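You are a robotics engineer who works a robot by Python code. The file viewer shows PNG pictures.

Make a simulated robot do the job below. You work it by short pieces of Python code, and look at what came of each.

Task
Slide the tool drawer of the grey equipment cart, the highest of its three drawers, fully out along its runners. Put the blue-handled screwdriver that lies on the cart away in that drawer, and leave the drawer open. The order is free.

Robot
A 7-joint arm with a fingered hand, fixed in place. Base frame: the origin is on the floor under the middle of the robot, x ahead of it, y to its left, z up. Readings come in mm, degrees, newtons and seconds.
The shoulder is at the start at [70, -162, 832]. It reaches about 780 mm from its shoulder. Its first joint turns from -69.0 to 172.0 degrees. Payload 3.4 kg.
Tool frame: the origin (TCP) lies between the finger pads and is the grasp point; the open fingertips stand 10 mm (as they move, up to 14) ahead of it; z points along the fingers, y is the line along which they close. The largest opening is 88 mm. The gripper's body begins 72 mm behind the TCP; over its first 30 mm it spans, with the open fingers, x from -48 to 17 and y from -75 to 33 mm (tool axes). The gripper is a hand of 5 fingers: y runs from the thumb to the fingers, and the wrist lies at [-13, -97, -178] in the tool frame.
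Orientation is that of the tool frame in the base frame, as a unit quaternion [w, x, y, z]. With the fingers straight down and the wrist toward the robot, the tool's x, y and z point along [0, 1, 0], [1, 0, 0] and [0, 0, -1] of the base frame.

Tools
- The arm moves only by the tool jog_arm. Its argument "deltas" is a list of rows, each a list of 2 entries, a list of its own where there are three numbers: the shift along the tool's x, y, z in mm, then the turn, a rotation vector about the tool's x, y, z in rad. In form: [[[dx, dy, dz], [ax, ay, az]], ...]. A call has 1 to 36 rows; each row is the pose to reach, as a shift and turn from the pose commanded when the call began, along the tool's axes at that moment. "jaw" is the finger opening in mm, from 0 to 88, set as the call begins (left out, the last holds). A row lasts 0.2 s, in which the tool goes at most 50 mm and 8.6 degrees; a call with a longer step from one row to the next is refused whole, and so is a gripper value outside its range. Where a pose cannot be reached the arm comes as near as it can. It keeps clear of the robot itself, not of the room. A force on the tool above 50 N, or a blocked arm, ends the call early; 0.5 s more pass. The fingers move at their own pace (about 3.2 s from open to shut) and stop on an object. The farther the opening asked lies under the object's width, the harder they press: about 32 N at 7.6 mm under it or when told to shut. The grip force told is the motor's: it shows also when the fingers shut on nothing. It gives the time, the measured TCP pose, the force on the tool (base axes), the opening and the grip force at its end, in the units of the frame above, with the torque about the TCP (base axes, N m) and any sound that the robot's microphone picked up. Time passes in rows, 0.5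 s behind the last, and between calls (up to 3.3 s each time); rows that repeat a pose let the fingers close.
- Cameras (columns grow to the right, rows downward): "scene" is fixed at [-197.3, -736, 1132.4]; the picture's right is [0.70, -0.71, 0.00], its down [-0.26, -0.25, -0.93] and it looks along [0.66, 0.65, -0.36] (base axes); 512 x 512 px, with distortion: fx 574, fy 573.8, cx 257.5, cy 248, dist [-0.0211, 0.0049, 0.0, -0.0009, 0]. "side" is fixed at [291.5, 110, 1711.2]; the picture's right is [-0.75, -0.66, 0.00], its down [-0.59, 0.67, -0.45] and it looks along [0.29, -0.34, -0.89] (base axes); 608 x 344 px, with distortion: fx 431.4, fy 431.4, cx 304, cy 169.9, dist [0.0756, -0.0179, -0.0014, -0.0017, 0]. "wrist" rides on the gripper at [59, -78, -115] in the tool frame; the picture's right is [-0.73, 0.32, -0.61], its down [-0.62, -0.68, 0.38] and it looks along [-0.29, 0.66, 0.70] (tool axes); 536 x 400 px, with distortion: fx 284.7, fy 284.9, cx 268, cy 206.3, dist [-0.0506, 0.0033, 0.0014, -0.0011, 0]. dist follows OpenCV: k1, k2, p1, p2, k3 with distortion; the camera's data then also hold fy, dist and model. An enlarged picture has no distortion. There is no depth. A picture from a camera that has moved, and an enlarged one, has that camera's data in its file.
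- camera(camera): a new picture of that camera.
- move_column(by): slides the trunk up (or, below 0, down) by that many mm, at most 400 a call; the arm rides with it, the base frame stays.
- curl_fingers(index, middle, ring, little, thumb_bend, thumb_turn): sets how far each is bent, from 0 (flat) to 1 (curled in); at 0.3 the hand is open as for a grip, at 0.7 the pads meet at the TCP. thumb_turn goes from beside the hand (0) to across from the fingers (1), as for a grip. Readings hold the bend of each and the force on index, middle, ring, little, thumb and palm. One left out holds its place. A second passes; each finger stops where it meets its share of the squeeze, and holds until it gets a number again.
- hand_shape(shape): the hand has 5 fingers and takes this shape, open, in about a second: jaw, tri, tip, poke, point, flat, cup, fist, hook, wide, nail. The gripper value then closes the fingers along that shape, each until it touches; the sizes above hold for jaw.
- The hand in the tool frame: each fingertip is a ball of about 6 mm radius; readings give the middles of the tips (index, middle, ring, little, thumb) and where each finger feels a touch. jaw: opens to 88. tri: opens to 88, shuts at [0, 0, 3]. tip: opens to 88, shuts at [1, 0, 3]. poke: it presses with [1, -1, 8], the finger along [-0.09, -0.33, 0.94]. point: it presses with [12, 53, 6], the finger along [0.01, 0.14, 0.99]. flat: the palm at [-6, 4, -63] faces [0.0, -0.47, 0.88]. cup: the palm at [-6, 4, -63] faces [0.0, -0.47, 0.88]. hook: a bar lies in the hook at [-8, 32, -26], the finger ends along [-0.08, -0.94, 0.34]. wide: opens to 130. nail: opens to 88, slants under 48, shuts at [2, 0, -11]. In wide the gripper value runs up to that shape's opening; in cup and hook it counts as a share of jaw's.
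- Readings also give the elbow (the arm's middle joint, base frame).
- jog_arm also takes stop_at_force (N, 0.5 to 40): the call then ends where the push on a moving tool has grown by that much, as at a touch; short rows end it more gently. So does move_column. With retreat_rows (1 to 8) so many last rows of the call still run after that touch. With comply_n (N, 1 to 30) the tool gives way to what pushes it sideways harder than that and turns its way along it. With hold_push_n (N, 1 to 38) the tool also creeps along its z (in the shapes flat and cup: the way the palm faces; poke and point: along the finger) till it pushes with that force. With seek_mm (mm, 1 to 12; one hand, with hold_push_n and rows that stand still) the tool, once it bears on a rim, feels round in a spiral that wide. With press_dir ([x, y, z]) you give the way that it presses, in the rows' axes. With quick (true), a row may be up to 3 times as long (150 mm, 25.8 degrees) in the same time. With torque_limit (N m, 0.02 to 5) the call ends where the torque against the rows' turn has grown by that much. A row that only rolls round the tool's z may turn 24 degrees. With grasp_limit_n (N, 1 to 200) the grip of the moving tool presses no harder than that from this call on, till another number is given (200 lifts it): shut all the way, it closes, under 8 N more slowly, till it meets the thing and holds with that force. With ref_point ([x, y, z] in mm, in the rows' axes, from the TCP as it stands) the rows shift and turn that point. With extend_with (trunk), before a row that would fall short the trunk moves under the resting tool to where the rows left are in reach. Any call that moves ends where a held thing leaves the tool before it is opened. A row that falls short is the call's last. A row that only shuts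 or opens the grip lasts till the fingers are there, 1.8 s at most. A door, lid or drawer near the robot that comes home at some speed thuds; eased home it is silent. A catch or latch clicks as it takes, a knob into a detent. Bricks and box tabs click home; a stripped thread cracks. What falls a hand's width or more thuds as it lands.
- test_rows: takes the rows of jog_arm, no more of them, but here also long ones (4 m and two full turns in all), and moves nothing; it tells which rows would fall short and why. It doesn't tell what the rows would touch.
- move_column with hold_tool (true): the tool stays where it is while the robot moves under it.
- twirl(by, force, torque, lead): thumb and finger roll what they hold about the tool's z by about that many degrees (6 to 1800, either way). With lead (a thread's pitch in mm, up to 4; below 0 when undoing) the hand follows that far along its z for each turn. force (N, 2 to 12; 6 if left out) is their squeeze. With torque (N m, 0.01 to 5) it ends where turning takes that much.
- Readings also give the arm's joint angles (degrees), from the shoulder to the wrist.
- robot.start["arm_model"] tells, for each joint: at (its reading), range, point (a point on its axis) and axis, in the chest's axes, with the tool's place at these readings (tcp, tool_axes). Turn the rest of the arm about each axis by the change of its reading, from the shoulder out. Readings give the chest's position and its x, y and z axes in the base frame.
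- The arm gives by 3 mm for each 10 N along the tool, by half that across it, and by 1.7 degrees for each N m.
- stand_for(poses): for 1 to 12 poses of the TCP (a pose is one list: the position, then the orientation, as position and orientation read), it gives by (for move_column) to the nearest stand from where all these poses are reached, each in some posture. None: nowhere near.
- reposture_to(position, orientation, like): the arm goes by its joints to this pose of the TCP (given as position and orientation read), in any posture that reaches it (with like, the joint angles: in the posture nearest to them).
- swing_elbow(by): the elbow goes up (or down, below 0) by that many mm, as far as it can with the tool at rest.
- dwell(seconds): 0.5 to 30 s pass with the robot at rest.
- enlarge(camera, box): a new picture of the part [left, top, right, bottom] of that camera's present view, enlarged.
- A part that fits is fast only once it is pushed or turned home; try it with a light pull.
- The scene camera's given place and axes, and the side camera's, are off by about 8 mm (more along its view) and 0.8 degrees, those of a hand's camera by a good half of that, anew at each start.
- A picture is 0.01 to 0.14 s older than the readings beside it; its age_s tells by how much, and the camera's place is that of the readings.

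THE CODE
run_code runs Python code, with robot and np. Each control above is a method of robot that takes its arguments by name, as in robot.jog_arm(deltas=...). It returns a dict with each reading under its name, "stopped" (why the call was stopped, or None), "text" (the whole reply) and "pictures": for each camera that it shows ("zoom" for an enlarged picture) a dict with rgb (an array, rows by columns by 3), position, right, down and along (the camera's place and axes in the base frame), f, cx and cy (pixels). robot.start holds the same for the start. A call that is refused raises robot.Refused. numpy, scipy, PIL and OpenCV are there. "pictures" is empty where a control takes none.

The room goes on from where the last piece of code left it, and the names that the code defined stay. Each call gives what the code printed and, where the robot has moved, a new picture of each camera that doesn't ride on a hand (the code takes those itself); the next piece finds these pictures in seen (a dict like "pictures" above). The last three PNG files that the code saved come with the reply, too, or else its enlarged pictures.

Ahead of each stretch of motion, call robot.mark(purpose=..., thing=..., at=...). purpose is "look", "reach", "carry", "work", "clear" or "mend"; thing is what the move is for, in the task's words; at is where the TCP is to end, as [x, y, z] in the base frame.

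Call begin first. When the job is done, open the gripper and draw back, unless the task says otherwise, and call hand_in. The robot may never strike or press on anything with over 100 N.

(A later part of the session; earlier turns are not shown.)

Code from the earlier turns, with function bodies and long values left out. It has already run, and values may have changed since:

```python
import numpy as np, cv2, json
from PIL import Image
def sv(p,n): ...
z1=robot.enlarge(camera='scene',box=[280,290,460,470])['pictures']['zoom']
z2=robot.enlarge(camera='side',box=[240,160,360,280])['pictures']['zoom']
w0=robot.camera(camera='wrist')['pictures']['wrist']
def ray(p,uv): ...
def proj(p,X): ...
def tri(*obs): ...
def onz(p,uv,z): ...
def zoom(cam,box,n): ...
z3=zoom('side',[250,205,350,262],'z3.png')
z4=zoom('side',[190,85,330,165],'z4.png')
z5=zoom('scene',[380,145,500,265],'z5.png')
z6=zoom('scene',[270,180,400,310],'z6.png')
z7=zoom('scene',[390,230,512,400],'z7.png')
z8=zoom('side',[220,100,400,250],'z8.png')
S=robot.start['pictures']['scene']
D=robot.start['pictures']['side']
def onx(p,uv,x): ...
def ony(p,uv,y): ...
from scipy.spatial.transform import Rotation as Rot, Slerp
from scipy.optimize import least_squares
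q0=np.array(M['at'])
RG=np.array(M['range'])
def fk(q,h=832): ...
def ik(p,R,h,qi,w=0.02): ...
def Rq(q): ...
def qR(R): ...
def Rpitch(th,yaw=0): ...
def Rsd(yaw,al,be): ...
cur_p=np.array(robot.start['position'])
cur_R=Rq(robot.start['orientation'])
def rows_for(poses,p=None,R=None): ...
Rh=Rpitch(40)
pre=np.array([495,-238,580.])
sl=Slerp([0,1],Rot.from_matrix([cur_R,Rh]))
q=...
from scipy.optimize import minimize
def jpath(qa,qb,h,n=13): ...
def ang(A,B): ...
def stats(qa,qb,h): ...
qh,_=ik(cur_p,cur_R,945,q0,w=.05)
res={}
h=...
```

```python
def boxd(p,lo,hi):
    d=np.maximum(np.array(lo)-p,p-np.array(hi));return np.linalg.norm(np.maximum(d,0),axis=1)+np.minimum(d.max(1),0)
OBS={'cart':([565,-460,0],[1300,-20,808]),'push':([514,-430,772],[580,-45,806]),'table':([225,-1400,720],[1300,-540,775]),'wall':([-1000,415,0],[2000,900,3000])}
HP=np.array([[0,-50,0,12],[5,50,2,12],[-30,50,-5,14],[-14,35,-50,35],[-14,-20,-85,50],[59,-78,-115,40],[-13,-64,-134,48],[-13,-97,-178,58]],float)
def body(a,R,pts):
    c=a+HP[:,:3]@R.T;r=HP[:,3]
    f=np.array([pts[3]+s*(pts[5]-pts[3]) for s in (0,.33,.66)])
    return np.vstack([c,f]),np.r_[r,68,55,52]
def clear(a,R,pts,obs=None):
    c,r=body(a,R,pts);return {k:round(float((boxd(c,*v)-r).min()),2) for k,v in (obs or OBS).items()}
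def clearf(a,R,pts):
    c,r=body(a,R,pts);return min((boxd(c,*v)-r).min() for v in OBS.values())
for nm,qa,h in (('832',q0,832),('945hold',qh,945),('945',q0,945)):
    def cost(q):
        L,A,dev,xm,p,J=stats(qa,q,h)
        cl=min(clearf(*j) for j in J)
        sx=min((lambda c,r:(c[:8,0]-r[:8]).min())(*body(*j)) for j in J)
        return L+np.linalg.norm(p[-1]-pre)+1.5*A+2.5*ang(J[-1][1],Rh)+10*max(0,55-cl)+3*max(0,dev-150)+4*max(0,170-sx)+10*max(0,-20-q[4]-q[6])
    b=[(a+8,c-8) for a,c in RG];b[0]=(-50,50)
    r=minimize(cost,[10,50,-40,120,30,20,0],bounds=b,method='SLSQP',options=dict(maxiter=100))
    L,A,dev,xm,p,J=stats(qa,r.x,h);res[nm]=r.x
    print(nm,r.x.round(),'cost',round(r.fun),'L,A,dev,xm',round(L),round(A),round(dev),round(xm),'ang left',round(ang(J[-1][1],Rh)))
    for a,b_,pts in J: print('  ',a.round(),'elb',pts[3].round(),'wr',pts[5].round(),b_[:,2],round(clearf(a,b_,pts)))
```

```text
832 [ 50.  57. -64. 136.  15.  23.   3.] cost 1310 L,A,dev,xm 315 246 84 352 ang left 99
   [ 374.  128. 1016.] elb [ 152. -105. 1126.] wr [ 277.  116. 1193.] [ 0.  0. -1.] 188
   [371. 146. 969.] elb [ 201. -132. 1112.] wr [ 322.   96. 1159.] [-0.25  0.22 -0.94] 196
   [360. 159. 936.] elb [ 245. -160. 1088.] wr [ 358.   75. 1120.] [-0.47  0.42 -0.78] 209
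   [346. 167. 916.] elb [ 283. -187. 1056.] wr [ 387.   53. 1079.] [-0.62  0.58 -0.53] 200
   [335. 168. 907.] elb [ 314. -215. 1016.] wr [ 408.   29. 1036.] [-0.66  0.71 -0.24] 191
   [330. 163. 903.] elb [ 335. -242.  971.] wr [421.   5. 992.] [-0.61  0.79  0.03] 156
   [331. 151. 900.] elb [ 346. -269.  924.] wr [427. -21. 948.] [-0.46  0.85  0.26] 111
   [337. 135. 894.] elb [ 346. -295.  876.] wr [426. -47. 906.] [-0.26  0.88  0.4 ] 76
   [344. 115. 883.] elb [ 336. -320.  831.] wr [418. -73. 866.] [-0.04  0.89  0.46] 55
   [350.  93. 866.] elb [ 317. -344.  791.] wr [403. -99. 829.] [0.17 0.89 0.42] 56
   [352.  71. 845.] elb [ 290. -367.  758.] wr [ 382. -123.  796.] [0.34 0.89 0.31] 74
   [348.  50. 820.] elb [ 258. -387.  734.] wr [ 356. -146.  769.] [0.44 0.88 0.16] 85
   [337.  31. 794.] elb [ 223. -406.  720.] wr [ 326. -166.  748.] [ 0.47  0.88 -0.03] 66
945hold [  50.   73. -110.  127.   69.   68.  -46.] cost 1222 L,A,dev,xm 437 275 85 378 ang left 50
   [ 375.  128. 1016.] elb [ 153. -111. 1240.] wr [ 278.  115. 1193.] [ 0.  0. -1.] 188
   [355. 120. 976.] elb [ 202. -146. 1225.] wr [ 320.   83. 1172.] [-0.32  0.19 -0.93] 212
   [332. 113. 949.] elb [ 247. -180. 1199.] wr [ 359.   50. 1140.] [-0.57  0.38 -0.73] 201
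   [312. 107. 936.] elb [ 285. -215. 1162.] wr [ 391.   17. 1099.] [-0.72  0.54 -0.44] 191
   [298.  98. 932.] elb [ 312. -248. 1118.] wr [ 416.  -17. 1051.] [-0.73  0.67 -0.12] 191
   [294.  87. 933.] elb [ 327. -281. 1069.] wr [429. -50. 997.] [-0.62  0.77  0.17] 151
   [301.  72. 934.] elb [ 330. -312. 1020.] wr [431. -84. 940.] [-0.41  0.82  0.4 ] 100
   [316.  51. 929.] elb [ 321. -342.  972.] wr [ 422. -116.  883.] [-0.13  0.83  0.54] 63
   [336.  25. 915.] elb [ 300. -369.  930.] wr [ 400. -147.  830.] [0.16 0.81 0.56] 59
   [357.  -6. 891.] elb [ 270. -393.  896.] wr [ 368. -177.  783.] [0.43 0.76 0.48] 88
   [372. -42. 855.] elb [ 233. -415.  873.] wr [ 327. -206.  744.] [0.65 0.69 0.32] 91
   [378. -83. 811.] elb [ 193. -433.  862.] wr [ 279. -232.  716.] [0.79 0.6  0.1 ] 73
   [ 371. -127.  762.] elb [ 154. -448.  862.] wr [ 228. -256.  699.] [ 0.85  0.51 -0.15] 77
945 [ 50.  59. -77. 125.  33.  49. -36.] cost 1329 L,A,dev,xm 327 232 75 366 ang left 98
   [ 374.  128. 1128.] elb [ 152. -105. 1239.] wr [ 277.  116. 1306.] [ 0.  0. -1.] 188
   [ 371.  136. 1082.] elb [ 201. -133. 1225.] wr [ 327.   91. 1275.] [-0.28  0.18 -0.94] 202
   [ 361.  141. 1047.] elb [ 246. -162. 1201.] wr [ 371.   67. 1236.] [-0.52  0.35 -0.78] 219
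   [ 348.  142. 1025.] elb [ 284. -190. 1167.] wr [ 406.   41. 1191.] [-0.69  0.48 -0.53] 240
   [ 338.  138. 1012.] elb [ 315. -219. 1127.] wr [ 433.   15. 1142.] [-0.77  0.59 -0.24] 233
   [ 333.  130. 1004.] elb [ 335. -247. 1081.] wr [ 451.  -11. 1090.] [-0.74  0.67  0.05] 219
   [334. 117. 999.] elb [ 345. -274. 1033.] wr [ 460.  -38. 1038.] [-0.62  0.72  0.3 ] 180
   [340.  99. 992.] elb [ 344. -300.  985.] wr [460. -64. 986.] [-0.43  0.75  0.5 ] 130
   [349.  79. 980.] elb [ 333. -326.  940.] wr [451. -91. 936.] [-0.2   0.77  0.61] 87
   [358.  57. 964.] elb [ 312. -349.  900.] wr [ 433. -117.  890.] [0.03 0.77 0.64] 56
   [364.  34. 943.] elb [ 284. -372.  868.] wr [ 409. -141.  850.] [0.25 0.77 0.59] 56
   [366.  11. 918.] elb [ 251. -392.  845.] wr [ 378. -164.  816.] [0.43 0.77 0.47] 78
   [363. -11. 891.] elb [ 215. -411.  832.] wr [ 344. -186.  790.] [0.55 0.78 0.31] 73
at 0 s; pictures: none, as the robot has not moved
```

```python
def show(r):
    global last
    last=r
    for k in ('stopped','time','position','orientation','contact_force','torque','opening','gripper_force','finger forces','joint angles','elbow','chest position'):
        print(k,r.get(k))
    ex=[k for k in r if k not in robot.start]
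    for k in ex: print(k,r[k])
robot.mark(purpose='reach',thing='tool drawer handle',at=cur_p.tolist())
r=robot.move_column(by=135,hold_tool=True);show(r)
qa=np.array(r['joint angles']);h=r['chest position'][2]
def cost(q):
    L,A,dev,xm,p,J=stats(qa,q,h)
    cl=min(clearf(*j) for j in J)
    sx=min((lambda c,r:(c[:8,0]-r[:8]).min())(*body(*j)) for j in J)
    return L+np.linalg.norm(p[-1]-pre)+1.5*A+2.5*ang(J[-1][1],Rh)+10*max(0,55-cl)+3*max(0,dev-150)+4*max(0,160-sx)+10*max(0,-20-q[4]-q[6])
for j1 in (20,35):
    b=[(a+8,c-8) for a,c in RG];b[0]=(-50,j1);b[5]=(-60,60)
    o=minimize(cost,[j1-5,65,-80,120,60,50,-30],bounds=b,method='SLSQP',options=dict(maxiter=100))
    L,A,dev,xm,p,J=stats(qa,o.x,h);res[j1]=o.x
    print(o.x.round(),'cost',round(o.fun),'L,A,dev,xm',round(L),round(A),round(dev),round(xm),'ang left',round(ang(J[-1][1],Rh)))
    for a,b_,pts in J: print('  ',a.round(),'elb',pts[3].round(),'wr',pts[5].round(),b_[:,2],round(clearf(a,b_,pts)))
    q=o.x.copy();sl=Slerp([0,1],Rot.from_matrix([J[-1][1],Rh]))
    for s in np.linspace(0,1,9):
        q,e=ik(p[-1]+s*(pre-p[-1]),sl(s).as_matrix(),h,q,w=.05);print(q.round(),round(e,1),fk(q,h)[2][3].round(),round(clearf(*fk(q,h))))
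    for x in range(562,150,-50):
        q,e=ik(np.array([x,-238,552]),Rh,h,q,w=.05);print(x,q.round(),round(e,1),fk(q,h)[2][3].round())
```

```text
stopped None
time 2.5
position [375.0, 127.3, 1015.0]
orientation [0.0, 0.707, 0.707, 0.001]
contact_force [0.0, -0.3, 0.4]
torque [0.0, 0.02, 0.02]
opening 87.6
gripper_force 0.0
finger forces [0.0, 0.1, 0.1, 0.0, 0.0, 0.1]
joint angles [166.9, -5.6, -121.1, 99.3, -48.2, 56.9, -99.6]
elbow [152.4, -106.4, 1260.5]
chest position [-0.1, -0.3, 964.2]
[ 20.  68. -75. 121.  57.  53. -31.] cost 1295 L,A,dev,xm 501 281 103 391 ang left 52
   [ 374.  128. 1014.] elb [ 153. -107. 1258.] wr [ 277.  115. 1192.] [-0. -0. -1.] 188
   [344. 139. 973.] elb [ 214. -139. 1238.] wr [ 314.   94. 1168.] [-0.35  0.22 -0.91] 199
   [314. 147. 952.] elb [ 268. -171. 1203.] wr [ 349.   70. 1137.] [-0.61  0.41 -0.68] 216
   [293. 149. 949.] elb [ 311. -203. 1155.] wr [ 380.   44. 1098.] [-0.74  0.58 -0.35] 231
   [285. 146. 954.] elb [ 340. -235. 1098.] wr [ 405.   15. 1052.] [-0.72  0.7  -0.01] 218
   [291. 135. 960.] elb [ 353. -266. 1037.] wr [ 422.  -15. 1000.] [-0.56  0.77  0.29] 159
   [310. 116. 960.] elb [ 349. -296.  976.] wr [428. -48. 944.] [-0.31  0.81  0.5 ] 105
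   [335.  91. 948.] elb [ 330. -325.  921.] wr [422. -82. 886.] [-0.02  0.81  0.58] 65
   [361.  60. 923.] elb [ 298. -352.  875.] wr [ 404. -116.  831.] [0.27 0.79 0.55] 55
   [381.  23. 885.] elb [ 256. -377.  842.] wr [ 374. -151.  781.] [0.51 0.75 0.42] 82
   [391. -17. 838.] elb [ 211. -400.  824.] wr [ 335. -185.  739.] [0.67 0.7  0.22] 81
   [388. -58. 787.] elb [ 165. -420.  821.] wr [ 289. -217.  708.] [ 0.76  0.65 -0.01] 74
   [ 371. -101.  736.] elb [ 125. -436.  832.] wr [ 240. -248.  689.] [ 0.76  0.61 -0.24] 87
[ 20.  68. -75. 121.  57.  53. -31.] 0.0 [ 125. -436.  832.] 87
[ 18.  67. -74. 118.  63.  54. -34.] 0.0 [ 122. -434.  827.] 88
[ 16.  66. -73. 116.  69.  54. -36.] 0.0 [ 121. -431.  821.] 78
[ 15.  64. -72. 113.  76.  54. -38.] 0.0 [ 120. -428.  814.] 70
[ 15.  63. -71. 110.  82.  54. -41.] 0.0 [ 121. -423.  806.] 71
[ 14.  61. -69. 108.  89.  54. -43.] 0.0 [ 123. -418.  798.] 75
[ 15.  59. -68. 105.  96.  54. -46.] 0.0 [ 127. -411.  790.] 59
[ 15.  56. -67. 101. 103.  53. -49.] 0.0 [ 132. -404.  781.] 43
[ 16.  54. -66.  97. 110.  53. -53.] 0.0 [ 139. -395.  772.] 24
562 [ 25.  44. -67.  77. 105.  45. -44.] 0.0 [ 182. -356.  750.]
512 [ 19.  49. -67.  87. 106.  51. -47.] 0.0 [ 152. -376.  756.]
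462 [ 13.  53. -68.  95. 104.  57. -48.] 0.0 [ 125. -392.  765.]
412 [  7.  56. -70. 101. 101.  64. -48.] 0.0 [ 102. -404.  774.]
362 [  1.  59. -72. 105.  98.  70. -48.] 0.0 [  81. -412.  782.]
312 [ -5.  61. -74. 107.  93.  77. -47.] 0.0 [  62. -417.  789.]
262 [-14.  61. -72. 108.  87.  81. -46.] 0.0 [  35. -417.  793.]
212 [-30.  58. -61. 107.  78.  81. -44.] 0.0 [ -11. -411.  799.]
162 [-44.  54. -51. 104.  69.  81. -40.] 0.0 [ -56. -398.  808.]
[ 35.  74. -97. 122.  55.  60. -41.] cost 1239 L,A,dev,xm 441 273 78 364 ang left 57
   [ 374.  128. 1014.] elb [ 153. -107. 1258.] wr [ 277.  115. 1192.] [-0. -0. -1.] 188
   [353. 127. 976.] elb [ 209. -142. 1241.] wr [ 317.   87. 1172.] [-0.32  0.21 -0.92] 207
   [330. 125. 952.] elb [ 258. -177. 1210.] wr [ 356.   57. 1142.] [-0.57  0.4  -0.72] 210
   [312. 122. 940.] elb [ 298. -213. 1168.] wr [ 389.   25. 1101.] [-0.7   0.57 -0.43] 200
   [303. 115. 936.] elb [ 326. -247. 1117.] wr [ 414.   -8. 1053.] [-0.7   0.7  -0.11] 196
   [303. 103. 934.] elb [ 339. -281. 1062.] wr [429. -42. 998.] [-0.58  0.79  0.17] 152
   [312.  86. 929.] elb [ 337. -313. 1007.] wr [432. -77. 940.] [-0.36  0.85  0.39] 99
   [327.  63. 917.] elb [ 321. -343.  956.] wr [ 423. -112.  881.] [-0.09  0.86  0.5 ] 55
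   [344.  35. 895.] elb [ 293. -370.  913.] wr [ 400. -147.  826.] [0.19 0.84 0.5 ] 58
   [358.   2. 864.] elb [ 256. -395.  882.] wr [ 366. -181.  777.] [0.45 0.8  0.4 ] 90
   [364. -36. 825.] elb [ 214. -417.  864.] wr [ 322. -214.  737.] [0.64 0.73 0.23] 84
   [360. -78. 780.] elb [ 171. -436.  861.] wr [ 272. -246.  710.] [0.75 0.66 0.01] 77
   [ 344. -122.  735.] elb [ 131. -451.  871.] wr [ 218. -276.  695.] [ 0.79  0.57 -0.23] 93
[ 35.  74. -97. 122.  55.  60. -41.] 0.0 [ 131. -451.  871.] 93
[ 33.  72. -97. 119.  62.  62. -42.] 0.0 [ 134. -447.  861.] 88
[ 32.  70. -96. 116.  69.  63. -43.] 0.0 [ 137. -442.  852.] 84
[ 31.  68. -94. 114.  76.  64. -44.] 0.0 [ 141. -437.  842.] 81
[ 30.  66. -93. 111.  84.  64. -44.] 0.0 [ 145. -432.  832.] 78
[ 30.  64. -92. 108.  91.  64. -45.] 0.0 [ 151. -425.  823.] 77
[ 30.  61. -90. 105.  99.  64. -46.] 0.0 [ 157. -418.  814.] 66
[ 30.  59. -88. 101. 107.  63. -47.] 0.0 [ 164. -410.  805.] 47
[ 31.  56. -87.  97. 115.  62. -48.] 0.0 [ 173. -401.  796.] 24
562 [ 36.  46. -86.  77. 113.  54. -40.] 0.0 [ 211. -362.  775.]
512 [ 31.  51. -87.  87. 113.  60. -43.] 0.0 [ 185. -382.  779.]
462 [ 27.  55. -89.  95. 110.  67. -45.] 0.0 [ 161. -397.  784.]
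412 [ 22.  58. -91. 101. 107.  73. -45.] 0.0 [ 139. -408.  789.]
362 [ 16.  60. -93. 105. 103.  79. -46.] 0.0 [ 119. -415.  792.]
312 [  3.  61. -85. 107.  96.  81. -47.] 0.0 [  80. -418.  791.]
262 [-14.  61. -72. 108.  87.  81. -46.] 0.1 [  35. -417.  793.]
212 [-30.  58. -61. 107.  78.  81. -44.] 0.0 [ -11. -411.  799.]
162 [-44.  54. -51. 104.  69.  81. -40.] 0.0 [ -56. -398.  808.]
at 2 s; pictures: scene, side
```

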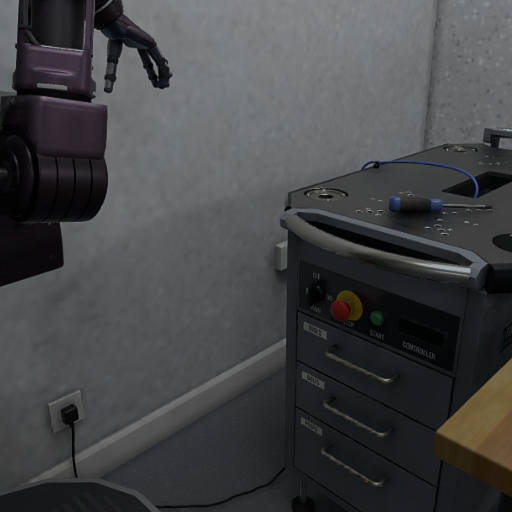

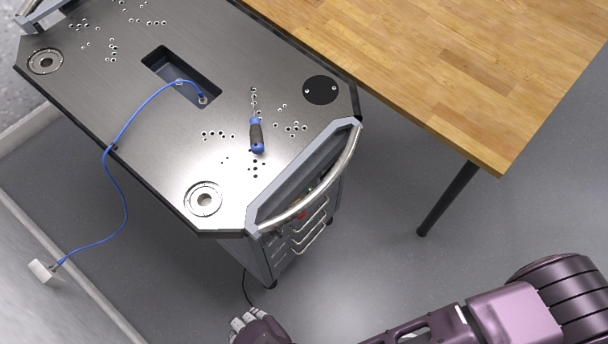

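```python
q1=res[20];a,R,_=fk(q1,h)
robot.mark(purpose='reach',thing='tool drawer handle',at=[562,-238,552])
r=robot.reposture_to(position=a.tolist(),orientation=qR(R),like=q1.tolist());show(r);print(r['text'])
cur_p=np.array(r['position']);cur_R=Rq(r['orientation']);print(a,ang(R,cur_R))
w1=robot.camera(camera='wrist')['pictures']['wrist']; sv(w1,'w1.png')
```

```text
Traceback (most recent call last):
  File "code12", line 4, in <module>
    r=robot.reposture_to(position=a.tolist(),orientation=qR(R),like=q1.tolist());show(r);print(r['text'])
Refused: it found no way there; nothing moved
at 2 s; pictures: scene, side
```

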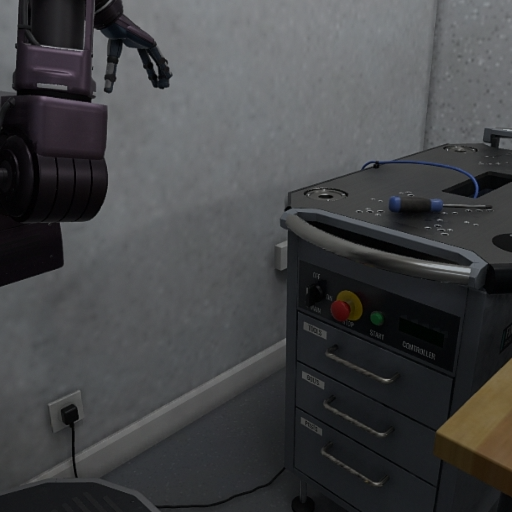

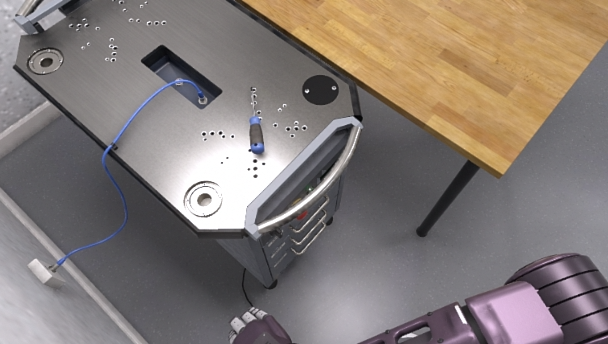

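```python
cur_p=np.array(last['position']);cur_R=Rq(last['orientation'])
for key in (20,35):
    J=jpath(qa,res[key],h,13)
    print(key,robot.stand_for(poses=[J[-1][0].tolist()+qR(J[-1][1])])['text'])
    print(robot.test_rows(deltas=rows_for([(j[0],j[1]) for j in J[1:]]))['text'])
    t=robot.test_rows(deltas=rows_for([(j[0],j[1]) for j in J[1:]]+[(pre,Rh)]+[([x,-238,552],Rh) for x in (562,450,350,300,250,200)]));print(t['text'])
print(t.keys())
```

```text
20 by: 0.0
would fall short: row 8, 9, 10, 11, 12 (row 8: joint 4 at its end (1 is at the shoulder); short by 20.0 mm and 138.0 degrees; another posture of the arm reaches the last pose; with extend_with the robot looks for a place from which the rows are in reach)
fingertips at the last pose, as now bent (base frame): [[370.0, -80.0, 781.0], [380.0, -89.0, 785.0], [387.0, -101.0, 788.0], [383.0, -121.0, 793.0], [367.0, -115.0, 689.0]]
would fall short: row 8, 9, 10, 11, 12, 13, 14, 15, 16, 17, 18, 19 (row 8: joint 4 at its end (1 is at the shoulder); short by 20.0 mm and 138.0 degrees; another posture of the arm reaches the last pose; with extend_with the robot looks for a place from which the rows are in reach)
fingertips at the last pose, as now bent (base frame): [[231.0, -233.0, 589.0], [232.0, -247.0, 589.0], [230.0, -261.0, 591.0], [217.0, -274.0, 600.0], [167.0, -238.0, 514.0]]
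35 by: 0.0
would fall short: row 8, 9, 10, 11, 12 (row 8: joint 4 at its end (1 is at the shoulder); short by 19.0 mm and 159.0 degrees; another posture of the arm reaches the last pose; with extend_with the robot looks for a place from which the rows are in reach)
fingertips at the last pose, as now bent (base frame): [[338.0, -95.0, 777.0], [348.0, -104.0, 783.0], [354.0, -115.0, 789.0], [350.0, -134.0, 796.0], [346.0, -143.0, 691.0]]
would fall short: row 8, 9, 10, 11, 12, 13, 14, 15, 16, 17, 18, 19 (row 8: joint 4 at its end (1 is at the shoulder); short by 19.0 mm and 159.0 degrees; another posture of the arm reaches the last pose; with extend_with the robot looks for a place from which the rows are in reach)
fingertips at the last pose, as now bent (base frame): [[231.0, -233.0, 589.0], [232.0, -247.0, 589.0], [230.0, -261.0, 591.0], [217.0, -274.0, 600.0], [167.0, -238.0, 514.0]]
dict_keys(['stopped', 'text', 'would fall short', 'fingertips at the last pose, as now bent (base frame)', 'pictures'])
at 2 s; pictures: scene, side
```

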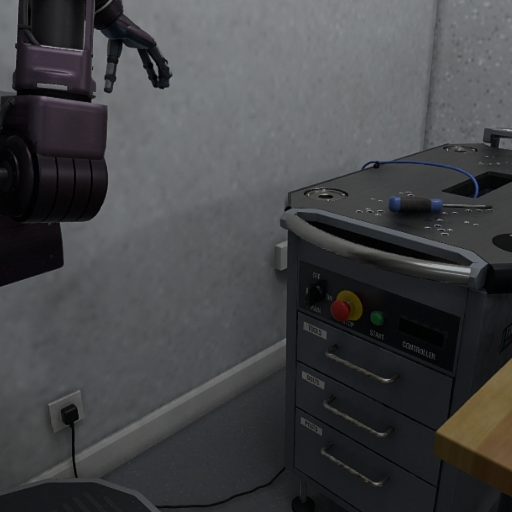

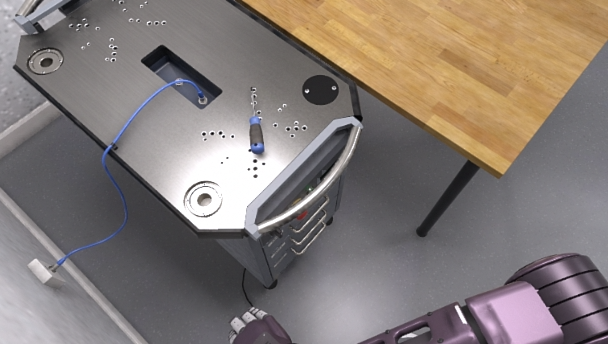

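```python
def rows_for(poses,p=None,R=None):
    p=cur_p if p is None else p;R=cur_R if R is None else R
    out=[];prev=np.zeros(3)
    for a,b in poses:
        v=Rot.from_matrix(R.T@b).as_rotvec();n=np.linalg.norm(v)
        if n>1e-6:
            v2=v*(n-2*np.pi)/n
            if np.linalg.norm(v2-prev)<np.linalg.norm(v-prev): v=v2
        prev=v;out.append([(R.T@(np.array(a,float)-p)).tolist(),v.tolist()])
    return out
for key in (20,35):
    J=jpath(qa,res[key],h,25)
    rows=rows_for([(j[0],j[1]) for j in J[1:]])
    print(np.array([r[1] for r in rows])[::3])
    print(robot.test_rows(deltas=rows)['would fall short'])
    sl=Slerp([0,1],Rot.from_matrix([J[-1][1],Rh]))
    ps=[(j[0],j[1]) for j in J[1:]]+[(J[-1][0]+s*(pre-J[-1][0]),sl(s).as_matrix()) for s in (.2,.4,.6,.8,1)]+[([x,-238,552],Rh) for x in (562,450,350,300,250,200)]
    print(robot.test_rows(deltas=rows_for(ps))['would fall short'])
```

```text
[[ 0.18  0.11  0.05]
 [ 0.74  0.37  0.25]
 [ 1.3   0.54  0.53]
 [ 1.86  0.61  0.85]
 [ 2.4   0.57  1.2 ]
 [ 2.91  0.4   1.56]
 [ 3.38  0.08  1.89]
 [ 3.8  -0.45  2.17]]
Traceback (most recent call last):
  File "code14", line 16, in <module>
    print(robot.test_rows(deltas=rows)['would fall short'])
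          ~~~~~~~~~~~~~~~~~~~~~~~~~~~~^^^^^^^^^^^^^^^^^^^^
KeyError: 'would fall short'
at 2 s; pictures: scene, side
```

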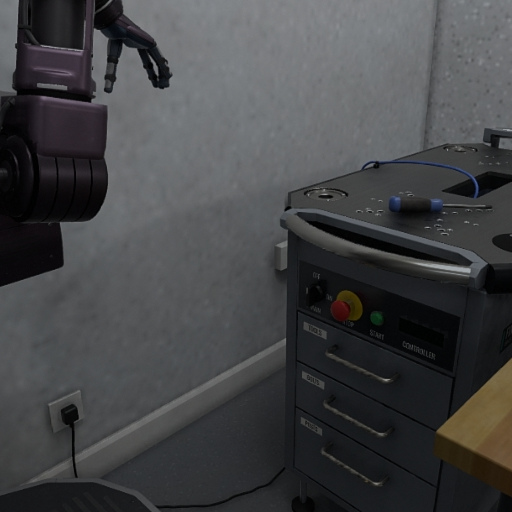

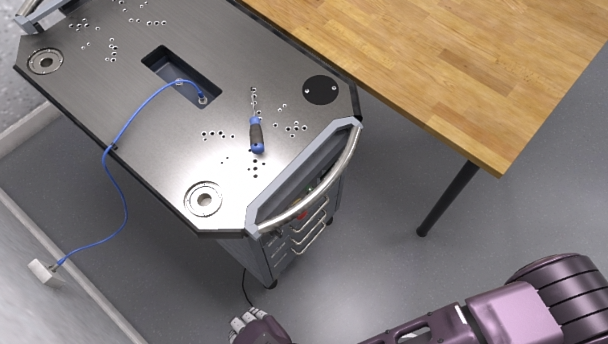

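```python
def tst(ps): return robot.test_rows(deltas=rows_for(ps))['text'].split('\nfingertips')[0]
for key in (20,35):
  J=jpath(qa,res[key],h,21)
  print(key,tst([(j[0],j[1]) for j in J[1:]]))
  for th in (40,48):
    Rh=Rpitch(th)
    sl=Slerp([0,1],Rot.from_matrix([J[-1][1],Rh]))
    ps=[(j[0],j[1]) for j in J[1:]]+[(J[-1][0]+s*(pre-J[-1][0]),sl(s).as_matrix()) for s in np.linspace(.1,1,10)]+[([x,-238,552],Rh) for x in (562,450,350,300,250,200)]
    print(th,tst(ps))
```

```text
20 every row is in reach
40 every row is in reach
48 every row is in reach
35 every row is in reach
40 every row is in reach
48 every row is in reach
at 2 s; pictures: scene, side
```

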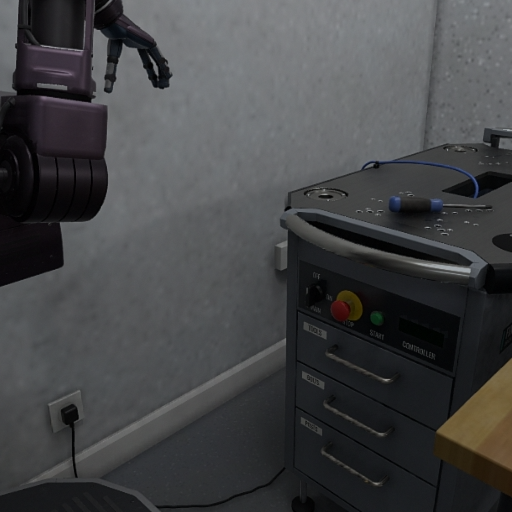

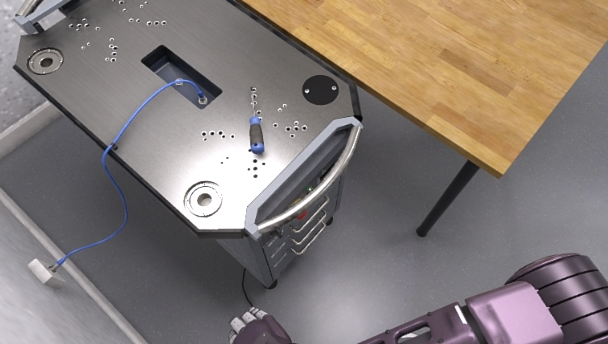

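```python
from scipy.ndimage import gaussian_filter1d
def plan(keys,mm=35,deg=7.8,sig=1.5,ease=True):
    """smooth path through key poses, resampled to rows"""
    p=np.array([k[0] for k in keys],float);Rs=Rot.from_matrix([k[1] for k in keys])
    def seg(p,Rs): return np.maximum(np.linalg.norm(np.diff(p,axis=0),axis=1)/mm,np.degrees((Rs[:-1].inv()*Rs[1:]).magnitude())/deg)+1e-9
    t=np.r_[0,np.cumsum(seg(p,Rs))];n=max(int(t[-1]*10),20);u=np.linspace(0,t[-1],n)
    pp=np.stack([np.interp(u,t,p[:,i]) for i in range(3)],1);qq=Slerp(t,Rs)(u).as_quat()
    for i in range(1,n):
        if qq[i]@qq[i-1]<0: qq[i]*=-1
    X=np.c_[pp,qq]
    if sig:
        Xp=np.r_[2*X[0]-X[:0:-1],X,2*X[-1]-X[-2::-1]];X=gaussian_filter1d(Xp,sig*n/t[-1],axis=0,mode='nearest')[n-1:2*n-1]
        X[0]=np.r_[pp[0],qq[0]];X[-1]=np.r_[pp[-1],qq[-1]]
    pp=X[:,:3];RR=Rot.from_quat(X[:,3:]);t=np.r_[0,np.cumsum(seg(pp,RR))]
    if ease:
        m=int(np.ceil(t[-1]+1.1));w=np.ones(max(m,3));w[0]=.6;w[-1]=.45;w[-2]=.85
    else: w=np.ones(int(np.ceil(t[-1])))
    u=np.minimum(np.cumsum(w)/w.sum()*t[-1],t[-1])
    return [(np.array([np.interp(s,t,pp[:,i]) for i in range(3)]),Slerp(t,RR)(s).as_matrix()) for s in u]
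def go(ps,**kw):
    global cur_p,cur_R
    r=robot.jog_arm(deltas=rows_for(ps),**kw);show(r)
    cur_p=np.array(r['position']);cur_R=Rq(r['orientation'])
    print('err',cur_p-ps[-1][0],round(ang(cur_R,ps[-1][1]),2))
    return r
Rh=Rpitch(42);pre=np.array([500,-238,580.])
J=jpath(qa,res[20],h,25)
path=plan([(cur_p,cur_R)]+[(j[0],j[1]) for j in J[1:]]+[(pre,Rh)],deg=7.6)
q=qa.copy();cl=[]
for a,R in path:
    q,e=ik(a,R,h,q,w=.05);cl.append(round(clearf(*fk(q,h))))
print(len(path),cl,q)
k=20
t=tst(path[1::2]+[path[-1]]+[([x,-238,552],Rh) for x in (562,450,350,300,250,200)]);print(t)
assert t.startswith('every') and min(cl[:-5])>40
robot.mark(purpose='reach',thing='tool drawer handle',at=pre.tolist())
r=go(path[:k],jaw=36)
t=tst(path[k:]+[([x,-238,552],Rh) for x in (562,450,350,300,250,200)]);print(t)
q=np.array(r['joint angles']);cl=[]
for a,R in path[k:]:
    q,e=ik(a,R,h,q,w=.05);cl.append(round(clearf(*fk(q,h))))
print(cl)
if r['stopped'] is None and t.startswith('every') and min(cl[:-5])>40:
    r=go(path[k:])
    w1=robot.camera(camera='wrist')['pictures']['wrist']; sv(w1,'w1.png')
```

```text
45 [190, 192, 196, 200, 204, 210, 216, 222, 228, 230, 232, 230, 225, 208, 189, 171, 152, 134, 117, 101, 86, 73, 63, 56, 53, 55, 61, 71, 82, 94, 85, 83, 88, 96, 103, 96, 91, 87, 75, 68, 71, 64, 45, 28, 18] [  56.22   52.6  -121.21   97.65  126.6    74.21  -40.13]
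every row is in reach
stopped None
time 7.5
position [309.8, 116.0, 959.0]
orientation [0.75, -0.492, 0.084, 0.434]
contact_force [0.4, -0.2, -0.3]
torque [0.05, -0.02, 0.01]
opening 34.9
gripper_force 0.1
finger forces [0.1, 0.0, 0.1, 0.1, 0.1, 0.0]
joint angles [95.8, 30.5, -102.3, 110.0, 9.0, 54.9, -69.4]
elbow [348.2, -295.3, 988.9]
chest position [0.4, -0.5, 966.1]
joints allow a turn about the tool's z of [360.0, -270.0]
err [-1.63  1.46  1.22] 0.2
every row is in reach
[86, 73, 63, 56, 53, 55, 61, 71, 82, 94, 85, 83, 88, 87, 82, 79, 77, 76, 75, 68, 71, 64, 45, 28, 18]
stopped None
time 13.5
position [500.5, -239.3, 579.4]
orientation [0.287, 0.645, 0.647, 0.289]
contact_force [0.4, 0.4, -0.1]
torque [0.0, 0.01, 0.01]
opening 34.9
gripper_force 0.1
finger forces [0.0, 0.0, 0.0, 0.1, 0.0, 0.1]
joint angles [43.0, 55.4, -101.9, 97.3, 121.4, 66.1, -45.8]
elbow [200.3, -400.5, 819.2]
chest position [0.6, -0.7, 966.8]
joints allow a turn about the tool's z of [120.0, -120.0]
err [ 0.5 -1.3 -0.6] 0.24
at 14 s; pictures: scene, side, w1.png
```

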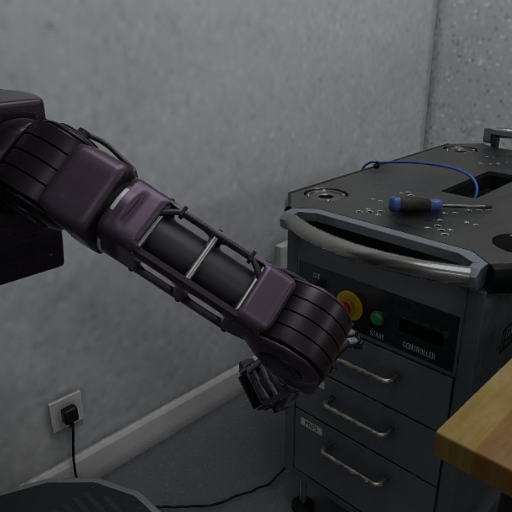

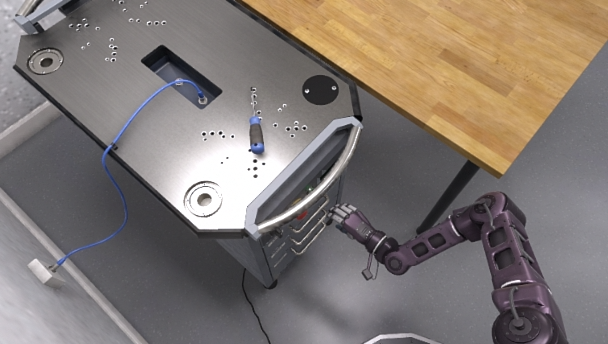

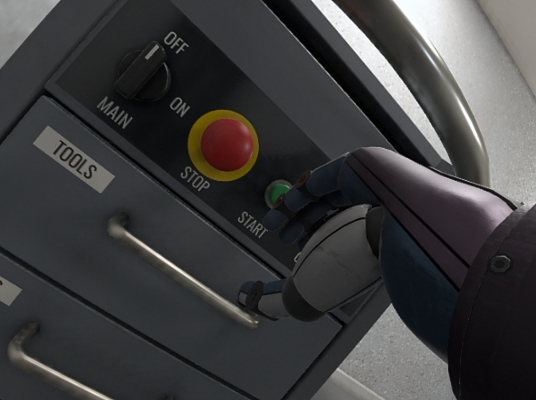

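```python
def tips(r=None):
    r=r or last
    return np.array(r['position'])+np.array(r['fingertips'])@Rq(r['orientation']).T
def overlay(p,pts,n,s=2):
    im=cv2.resize(np.asarray(p['rgb']).astype(np.uint8),None,fx=s,fy=s,interpolation=cv2.INTER_CUBIC)
    im=(255*(im/255.)**0.75).astype(np.uint8)
    for u in proj(p,pts): cv2.drawMarker(im,tuple(int(round(x)) for x in (u+.5)*s-.5),(0,255,0),cv2.MARKER_CROSS,9,1)
    Image.fromarray(im).save(n)
F=np.array([[590,-168.6,554.8],[561,-172.1,554.9],[561.5,-302.8,554.6],[590.2,-169.6,439.1],[561.6,-172.8,439.6],[563.6,-191.7,650.1],[590,-75.4,598.8],[590,-408.5,597.5],[587.9,-256.7,651.3]])
print(tips(),last['fingertips'])
overlay(w1,np.r_[F,tips()],'o1.png')
z9=zoom('side',[275,190,385,252],'z9.png');overlay(z9,np.r_[F,tips()],'z9.png')
z10=zoom('scene',[310,310,410,410],'z10.png');overlay(z10,np.r_[F,tips()],'z10.png')
```

```text
[[ 519.03 -234.55  595.41]
 [ 518.61 -248.35  595.01]
 [ 518.15 -262.46  597.87]
 [ 510.45 -275.6   605.08]
 [ 486.02 -239.83  560.14]] [[4.7, 24.3, 3.1], [-9.1, 23.7, 3.0], [-23.2, 25.5, 0.7], [-36.3, 25.7, -9.9], [-0.5, -24.0, 2.1]]
at 14 s; pictures: o1.png, z9.png, z10.png
```

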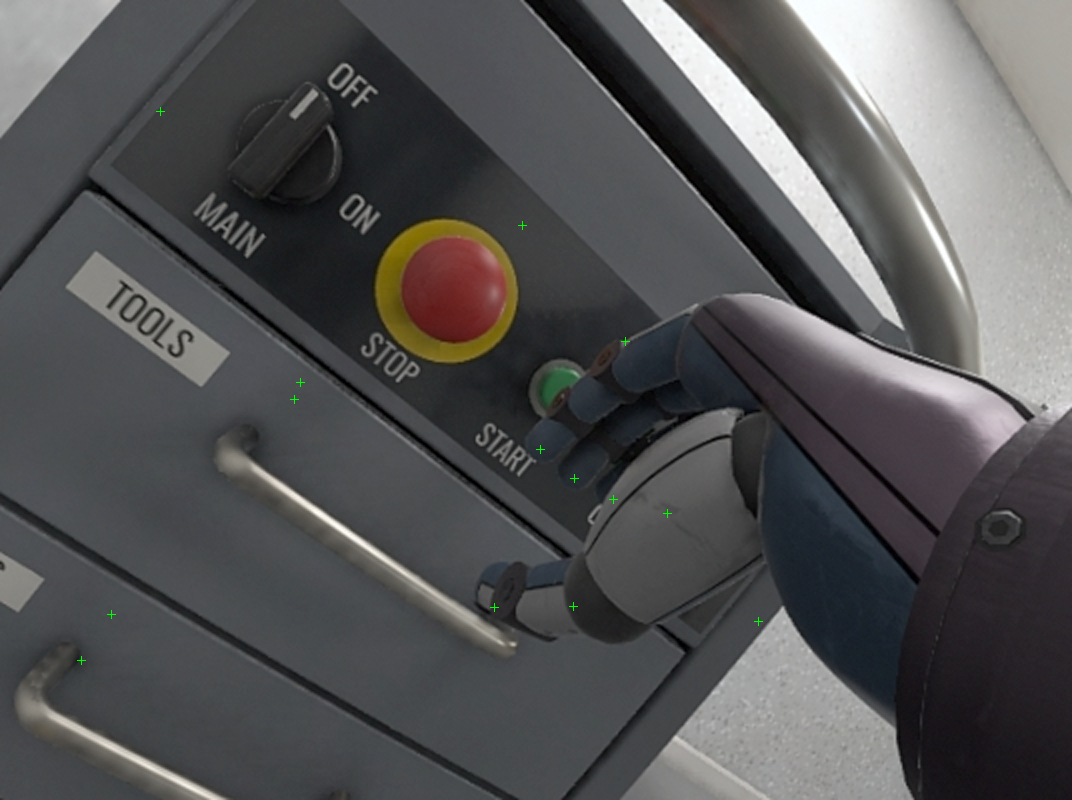

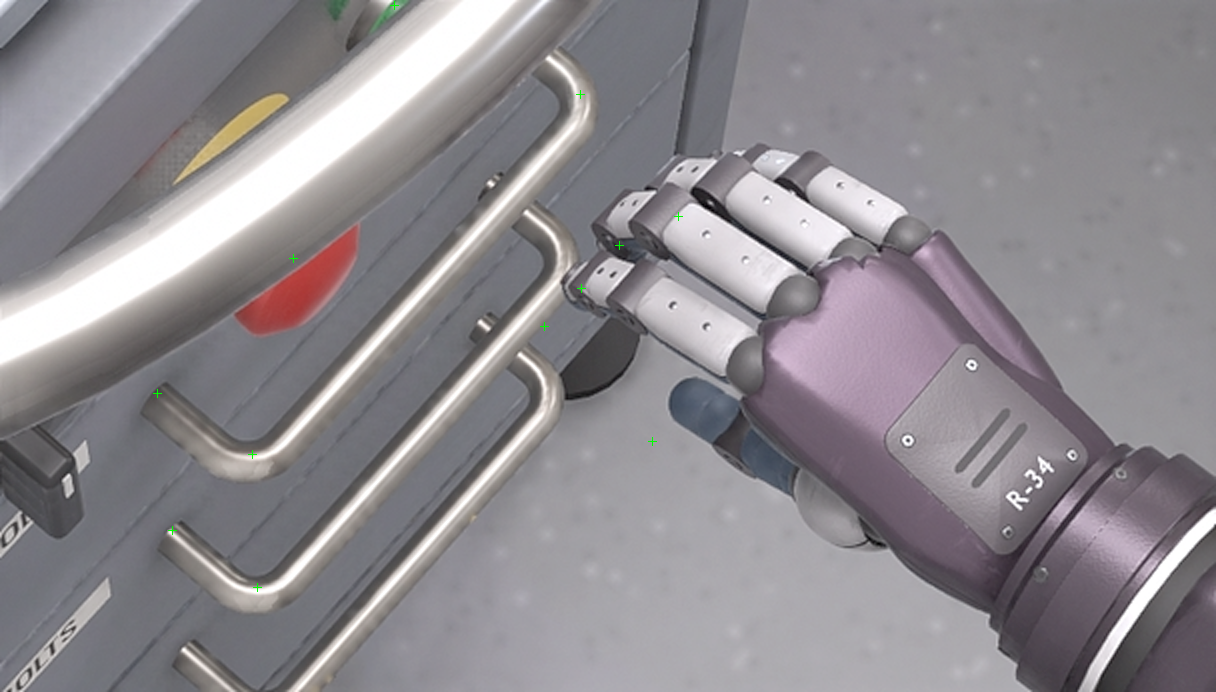

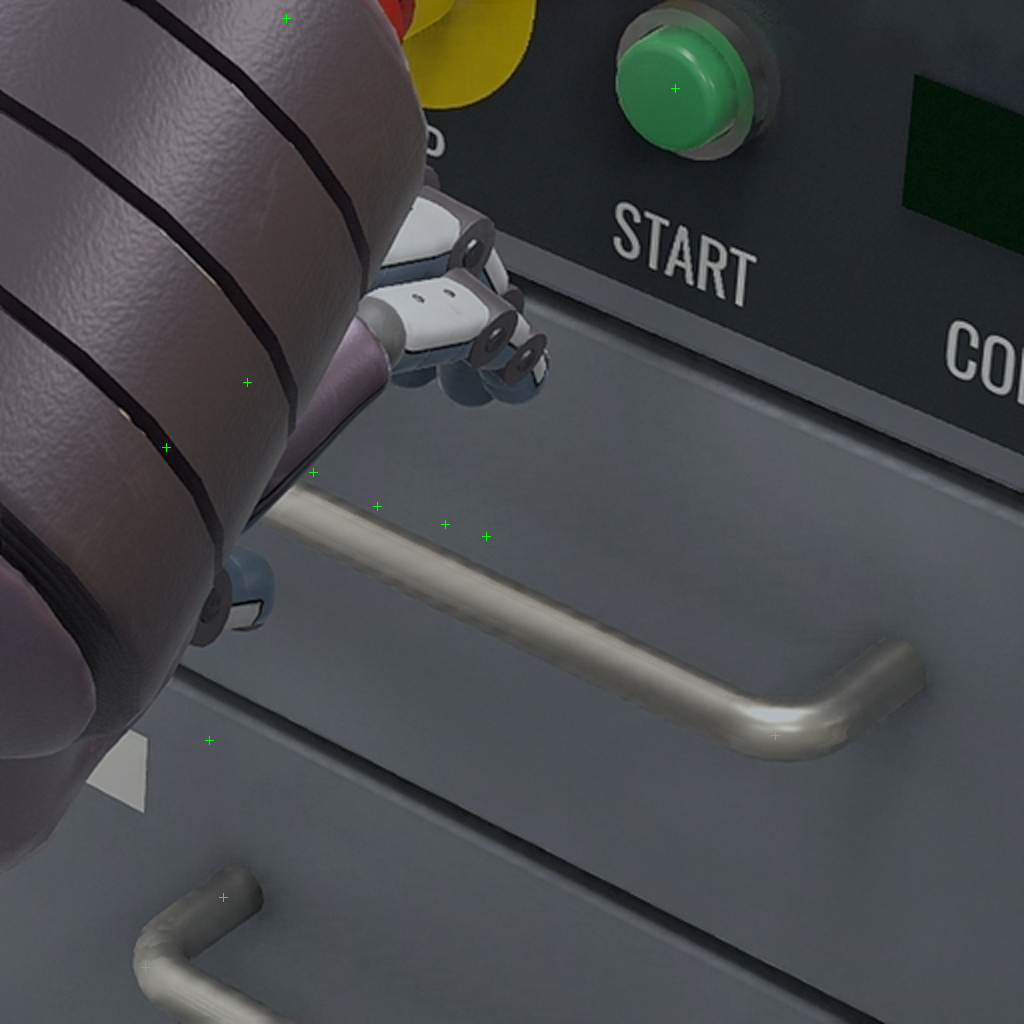

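```python
T1=tips();Ts=tips(robot.start)
def crop(p,box,s,n,pts=None,g=.7):
    l,t,r,b=box
    q=dict(p);q['rgb']=cv2.resize(np.asarray(p['rgb']).astype(np.uint8)[t:b,l:r],None,fx=s,fy=s,interpolation=cv2.INTER_CUBIC)
    q['f']=p['f']*s;q['fy']=p.get('fy',p['f'])*s;q['cx']=(p['cx']-l+.5)*s-.5;q['cy']=(p['cy']-t+.5)*s-.5
    im=(255*(q['rgb']/255.)**g).astype(np.uint8)
    if pts is not None:
        for u in proj(q,pts): cv2.drawMarker(im,tuple(int(round(x)) for x in u),(0,255,0),cv2.MARKER_CROSS,9,1)
    Image.fromarray(im).save(n);return q
c1=crop(S,[120,40,200,120],8,'c1.png',Ts)
c2=crop(w0,[180,170,420,370],4,'c2.png',Ts)
wz=zoom('wrist',[90,180,310,345],'wz.png');print(wz['rgb'].shape,proj(wz,T1))
```

```text
(396, 536, 3) [[436.52 104.42]
 [475.12 138.7 ]
 [521.01 162.7 ]
 [585.45 180.33]
 [382.51 290.24]]
at 14 s; pictures: c1.png, c2.png, wz.png
```

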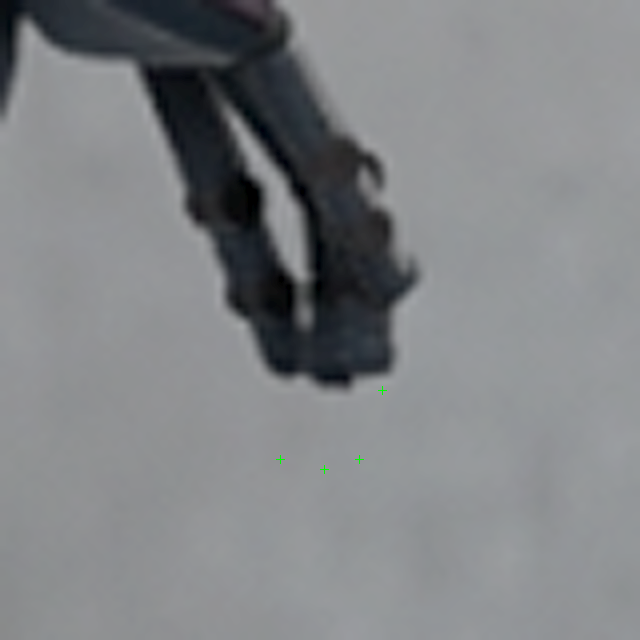

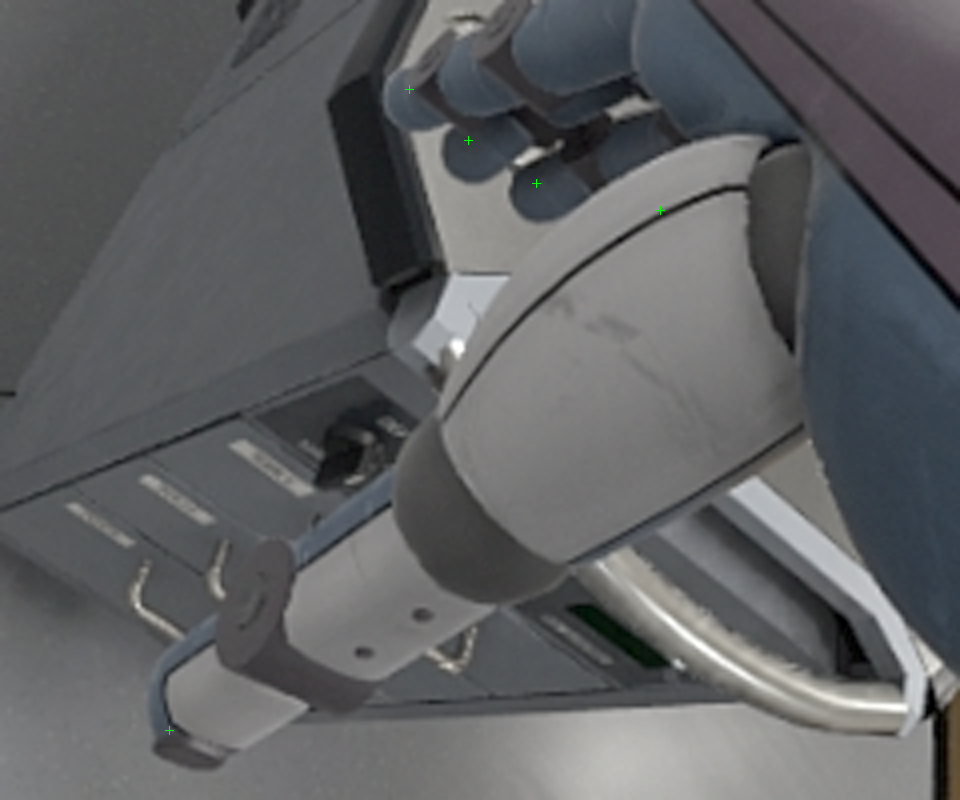

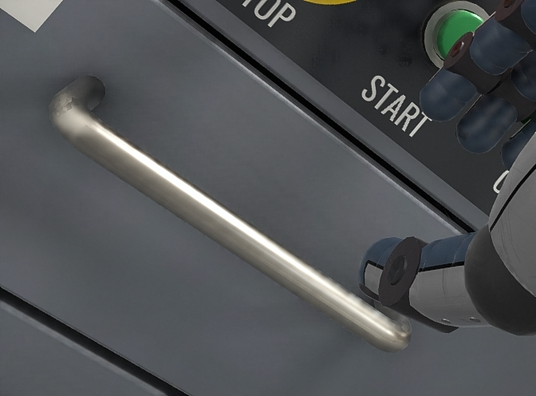

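```python
hf=lambda u,v:((u+.5)/2-.5,(v+.5)/2-.5)
for p in (S,z1,z5,z6,z7,z10,c1): p['cam']=0
for p in (D,z2,z3,z4,z8,z9): p['cam']=1
for p in (w0,w1,wz,c2): p['cam']=2
def corr(p,C):
    c=C[p['cam']];B=np.array([p['right'],p['down'],p['along']]).T
    q=dict(p);q['position']=p['position']+B@c[:3];B2=B@Rot.from_rotvec(np.radians(c[3:])).as_matrix()
    q['right'],q['down'],q['along']=B2.T;return q
FE={
'T_TL':[(z1,(66,89)),(w1,hf(95,252)),(c2,(243,438)),(z3,(110,243))],
'T_TR':[(z1,(131,118)),(w1,hf(229,353)),(c2,(313,489)),(z3,(199,150))],
'T_BR':[(z1,(131,140)),(w1,hf(203,386)),(c2,(301,496)),(z3,(201,161))],
'T_BL':[(z1,(66,110)),(w1,hf(66,286)),(c2,(229,447)),(z3,(112,254))],
'B_TL':[(z1,(63,229)),(c2,(152,473)),(z3,(130,312))],
'B_TR':[(z1,(125,261)),(w1,hf(44,579)),(c2,(216,518)),(z3,(211,225))],
'B_BR':[(z1,(125,282)),(w1,hf(20,611)),(c2,(204,525)),(z3,(212,234))],
'B_BL':[(z1,(62,249)),(c2,(138,480)),(z3,(132,322))],
'D_TL':[(z1,(51,60)),(w1,hf(87,190))],
'D_TR':[(z1,(491,251)),(w1,hf(684,655))],
'estop':[(z1,(167,60)),(w1,hf(455,289))],
'start':[(z10,hf(660,93)),(wz,(465,32))],
'h1Lb':[(z3,(238,129)),(z1,(157,161)),(wz,(89,92))],
'h1L':[(z3,(290,163)),(z1,(135,179)),(wz,(70,122))],
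'h1R':[(z9,hf(578,105)),(z10,hf(790,733)),(wz,(393,335))],
'h2Lb':[(z3,(246,203)),(z1,(150,304)),(w1,hf(66,658))],
'h3Lb':[(z3,(254,267)),(z1,(143,437)),(c2,(146,564))],
'tip':[(z4,(266,9)),(z5,(480,265))],'neck':[(z4,(279,138)),(z5,(266,259))],'butt':[(z4,(294,293)),(z5,(38,254))],'hang':[(z4,(284,257)),(z5,(71,219))]}
for i,(a,b) in enumerate([((494,185),(275,380)),((459,187),(260,362)),((442,218),(203,353)),((369,172),(254,320)),((409,89),(409,339)),((297,118),(318,289))]): FE['hole%d'%i]=[(z4,a),(z5,b)]
KN=[(z10,hf(243,585),T1[4],1.5),(z10,hf(516,372),T1[3],1.5),(z10,hf(473,374),T1[2],1.5),(z10,hf(410,356),T1[1],1.5),
(z9,hf(697,404),T1[4],1.2),(z9,hf(590,288),T1[0],2),
(wz,(445,98),T1[0],1.2),(wz,(480,131),T1[1],1.2),(wz,(386,268),T1[4],2.5),(c2,(414,99),Ts[0],1.2),(c2,(474,152),Ts[1],1.2),(c2,(541,192),Ts[2],1.2),
(c1,(288,353),Ts[0],3),(c1,(334,363),Ts[1],3)]
PL=[k for k in FE if k[:2] in('T_','B_','D_') or k.endswith('Lb')]
def BA():
    names=list(FE);X0=np.array([tri(*FE[k])[0] for k in names])
    def pre_(p,uv):
        o,v=ray(p,uv);B=np.array([p['right'],p['down'],p['along']]).T;return p['cam'],o,B,B.T@v
    O=[(i,)+pre_(p,uv) for i,k in enumerate(names) for p,uv in FE[k]];K=[(X,s)+pre_(p,uv) for p,uv,X,s in KN]
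    def f(x):
        C=x[:18].reshape(3,6);X=x[18:-3].reshape(-1,3);x0,k,zt=x[-3:];RR=[Rot.from_rotvec(np.radians(c[3:])).as_matrix() for c in C];r=[]
        def e(Xp,c,o,B,v):
            d=RR[c].T@(B.T@(Xp-o)-C[c,:3]);return np.cross(d,v),np.linalg.norm(d)
        for i,c,o,B,v in O:
            a,d=e(X[i],c,o,B,v);r+=list(a/(0.4+d*(0.002 if c==2 else .0004)+(1 if names[i] in('h1L','h1R','butt','neck','estop') else 0)))
        for Xp,s,c,o,B,v in K: r+=list(e(Xp,c,o,B,v)[0]/s)
        r+=list((C/np.array([[7,7,12,.7,.7,.7]]*2+[[4,4,6,.45,.45,.45]])).ravel())
        g=dict(zip(names,X))
        r+=[(g[n][0]-x0-k*(g[n][1]+240))/.8 for n in PL]+[(g[n][2]-zt)/.5 for n in names if n.startswith('hole')]
        r+=[(g['D_TL'][2]-g['D_TR'][2])/.7,(g['h1L'][2]-g['h1R'][2])/.7,(g['h1L'][2]-g['h1Lb'][2])/.7,(g['h1Lb'][1]-g['h3Lb'][1])/.7,(g['T_TR'][1]-g['B_TR'][1])/.5]
        return np.array(r)
    o=least_squares(f,np.r_[np.zeros(18),X0.ravel(),590,0,800],loss='soft_l1',f_scale=2)
    C=o.x[:18].reshape(3,6);G=dict(zip(names,o.x[18:-3].reshape(-1,3)))
    print('cost',o.cost,len(o.fun),'plane',o.x[-3],np.degrees(o.x[-2]),o.x[-1]);print(C)
    return C,G
C,G=BA()
for k,v in G.items(): print(k,v)
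for p,uv,X,s in KN:
    o,v=ray(corr(p,C),uv);print(p['cam'],round(np.linalg.norm(np.cross(X-o,v)),1),end='; ')
```

```text
cost 18.314579918807684 303 plane 601.2246153558477 -0.19955677776168654 774.9081700493939
[[ -3.42   9.35  -1.8   -0.84  -0.08   0.31]
 [ -1.48   0.92   1.97  -0.42  -0.48   0.01]
 [ -1.89  -0.88 -11.61  -0.21  -0.06  -0.22]]
T_TL [600.79 -75.26 540.25]
T_TR [ 600.7  -135.01  540.36]
T_BR [ 600.75 -135.62  523.16]
T_BL [600.82 -75.32 523.01]
B_TL [600.85 -75.8  420.03]
B_TR [ 600.87 -135.1   420.14]
B_BR [ 601.03 -135.8   402.28]
B_BL [600.75 -75.41 401.79]
D_TL [600.92 -59.71 557.31]
D_TR [ 602.13 -402.69  557.21]
estop [ 569.98 -184.85  617.36]
start [ 589.66 -249.17  618.61]
h1Lb [ 600.23 -160.41  516.47]
h1L [ 569.83 -163.89  516.48]
h1R [ 571.18 -297.32  516.5 ]
h2Lb [ 600.68 -160.65  395.22]
h3Lb [ 600.7  -160.51  274.24]
tip [ 866.64 -321.12  779.65]
neck [ 790.9  -255.6   786.15]
butt [ 710.65 -185.92  791.38]
hang [ 723.58 -193.58  806.53]
hole0 [ 679.29 -319.57  774.86]
hole1 [ 693.91 -305.13  774.91]
hole2 [ 687.3  -282.85  774.94]
hole3 [ 740.53 -277.83  774.94]
hole4 [ 762.7  -337.    774.92]
hole5 [ 799.04 -277.65  774.88]
0 0.8; 0 1.8; 0 0.4; 0 0.4; 1 0.3; 1 0.1; 2 1.3; 2 1.0; 2 2.3; 2 1.1; 2 1.8; 2 1.8; 0 1.2; 0 0.8;
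at 14 s; pictures: none, as the robot has not moved
```

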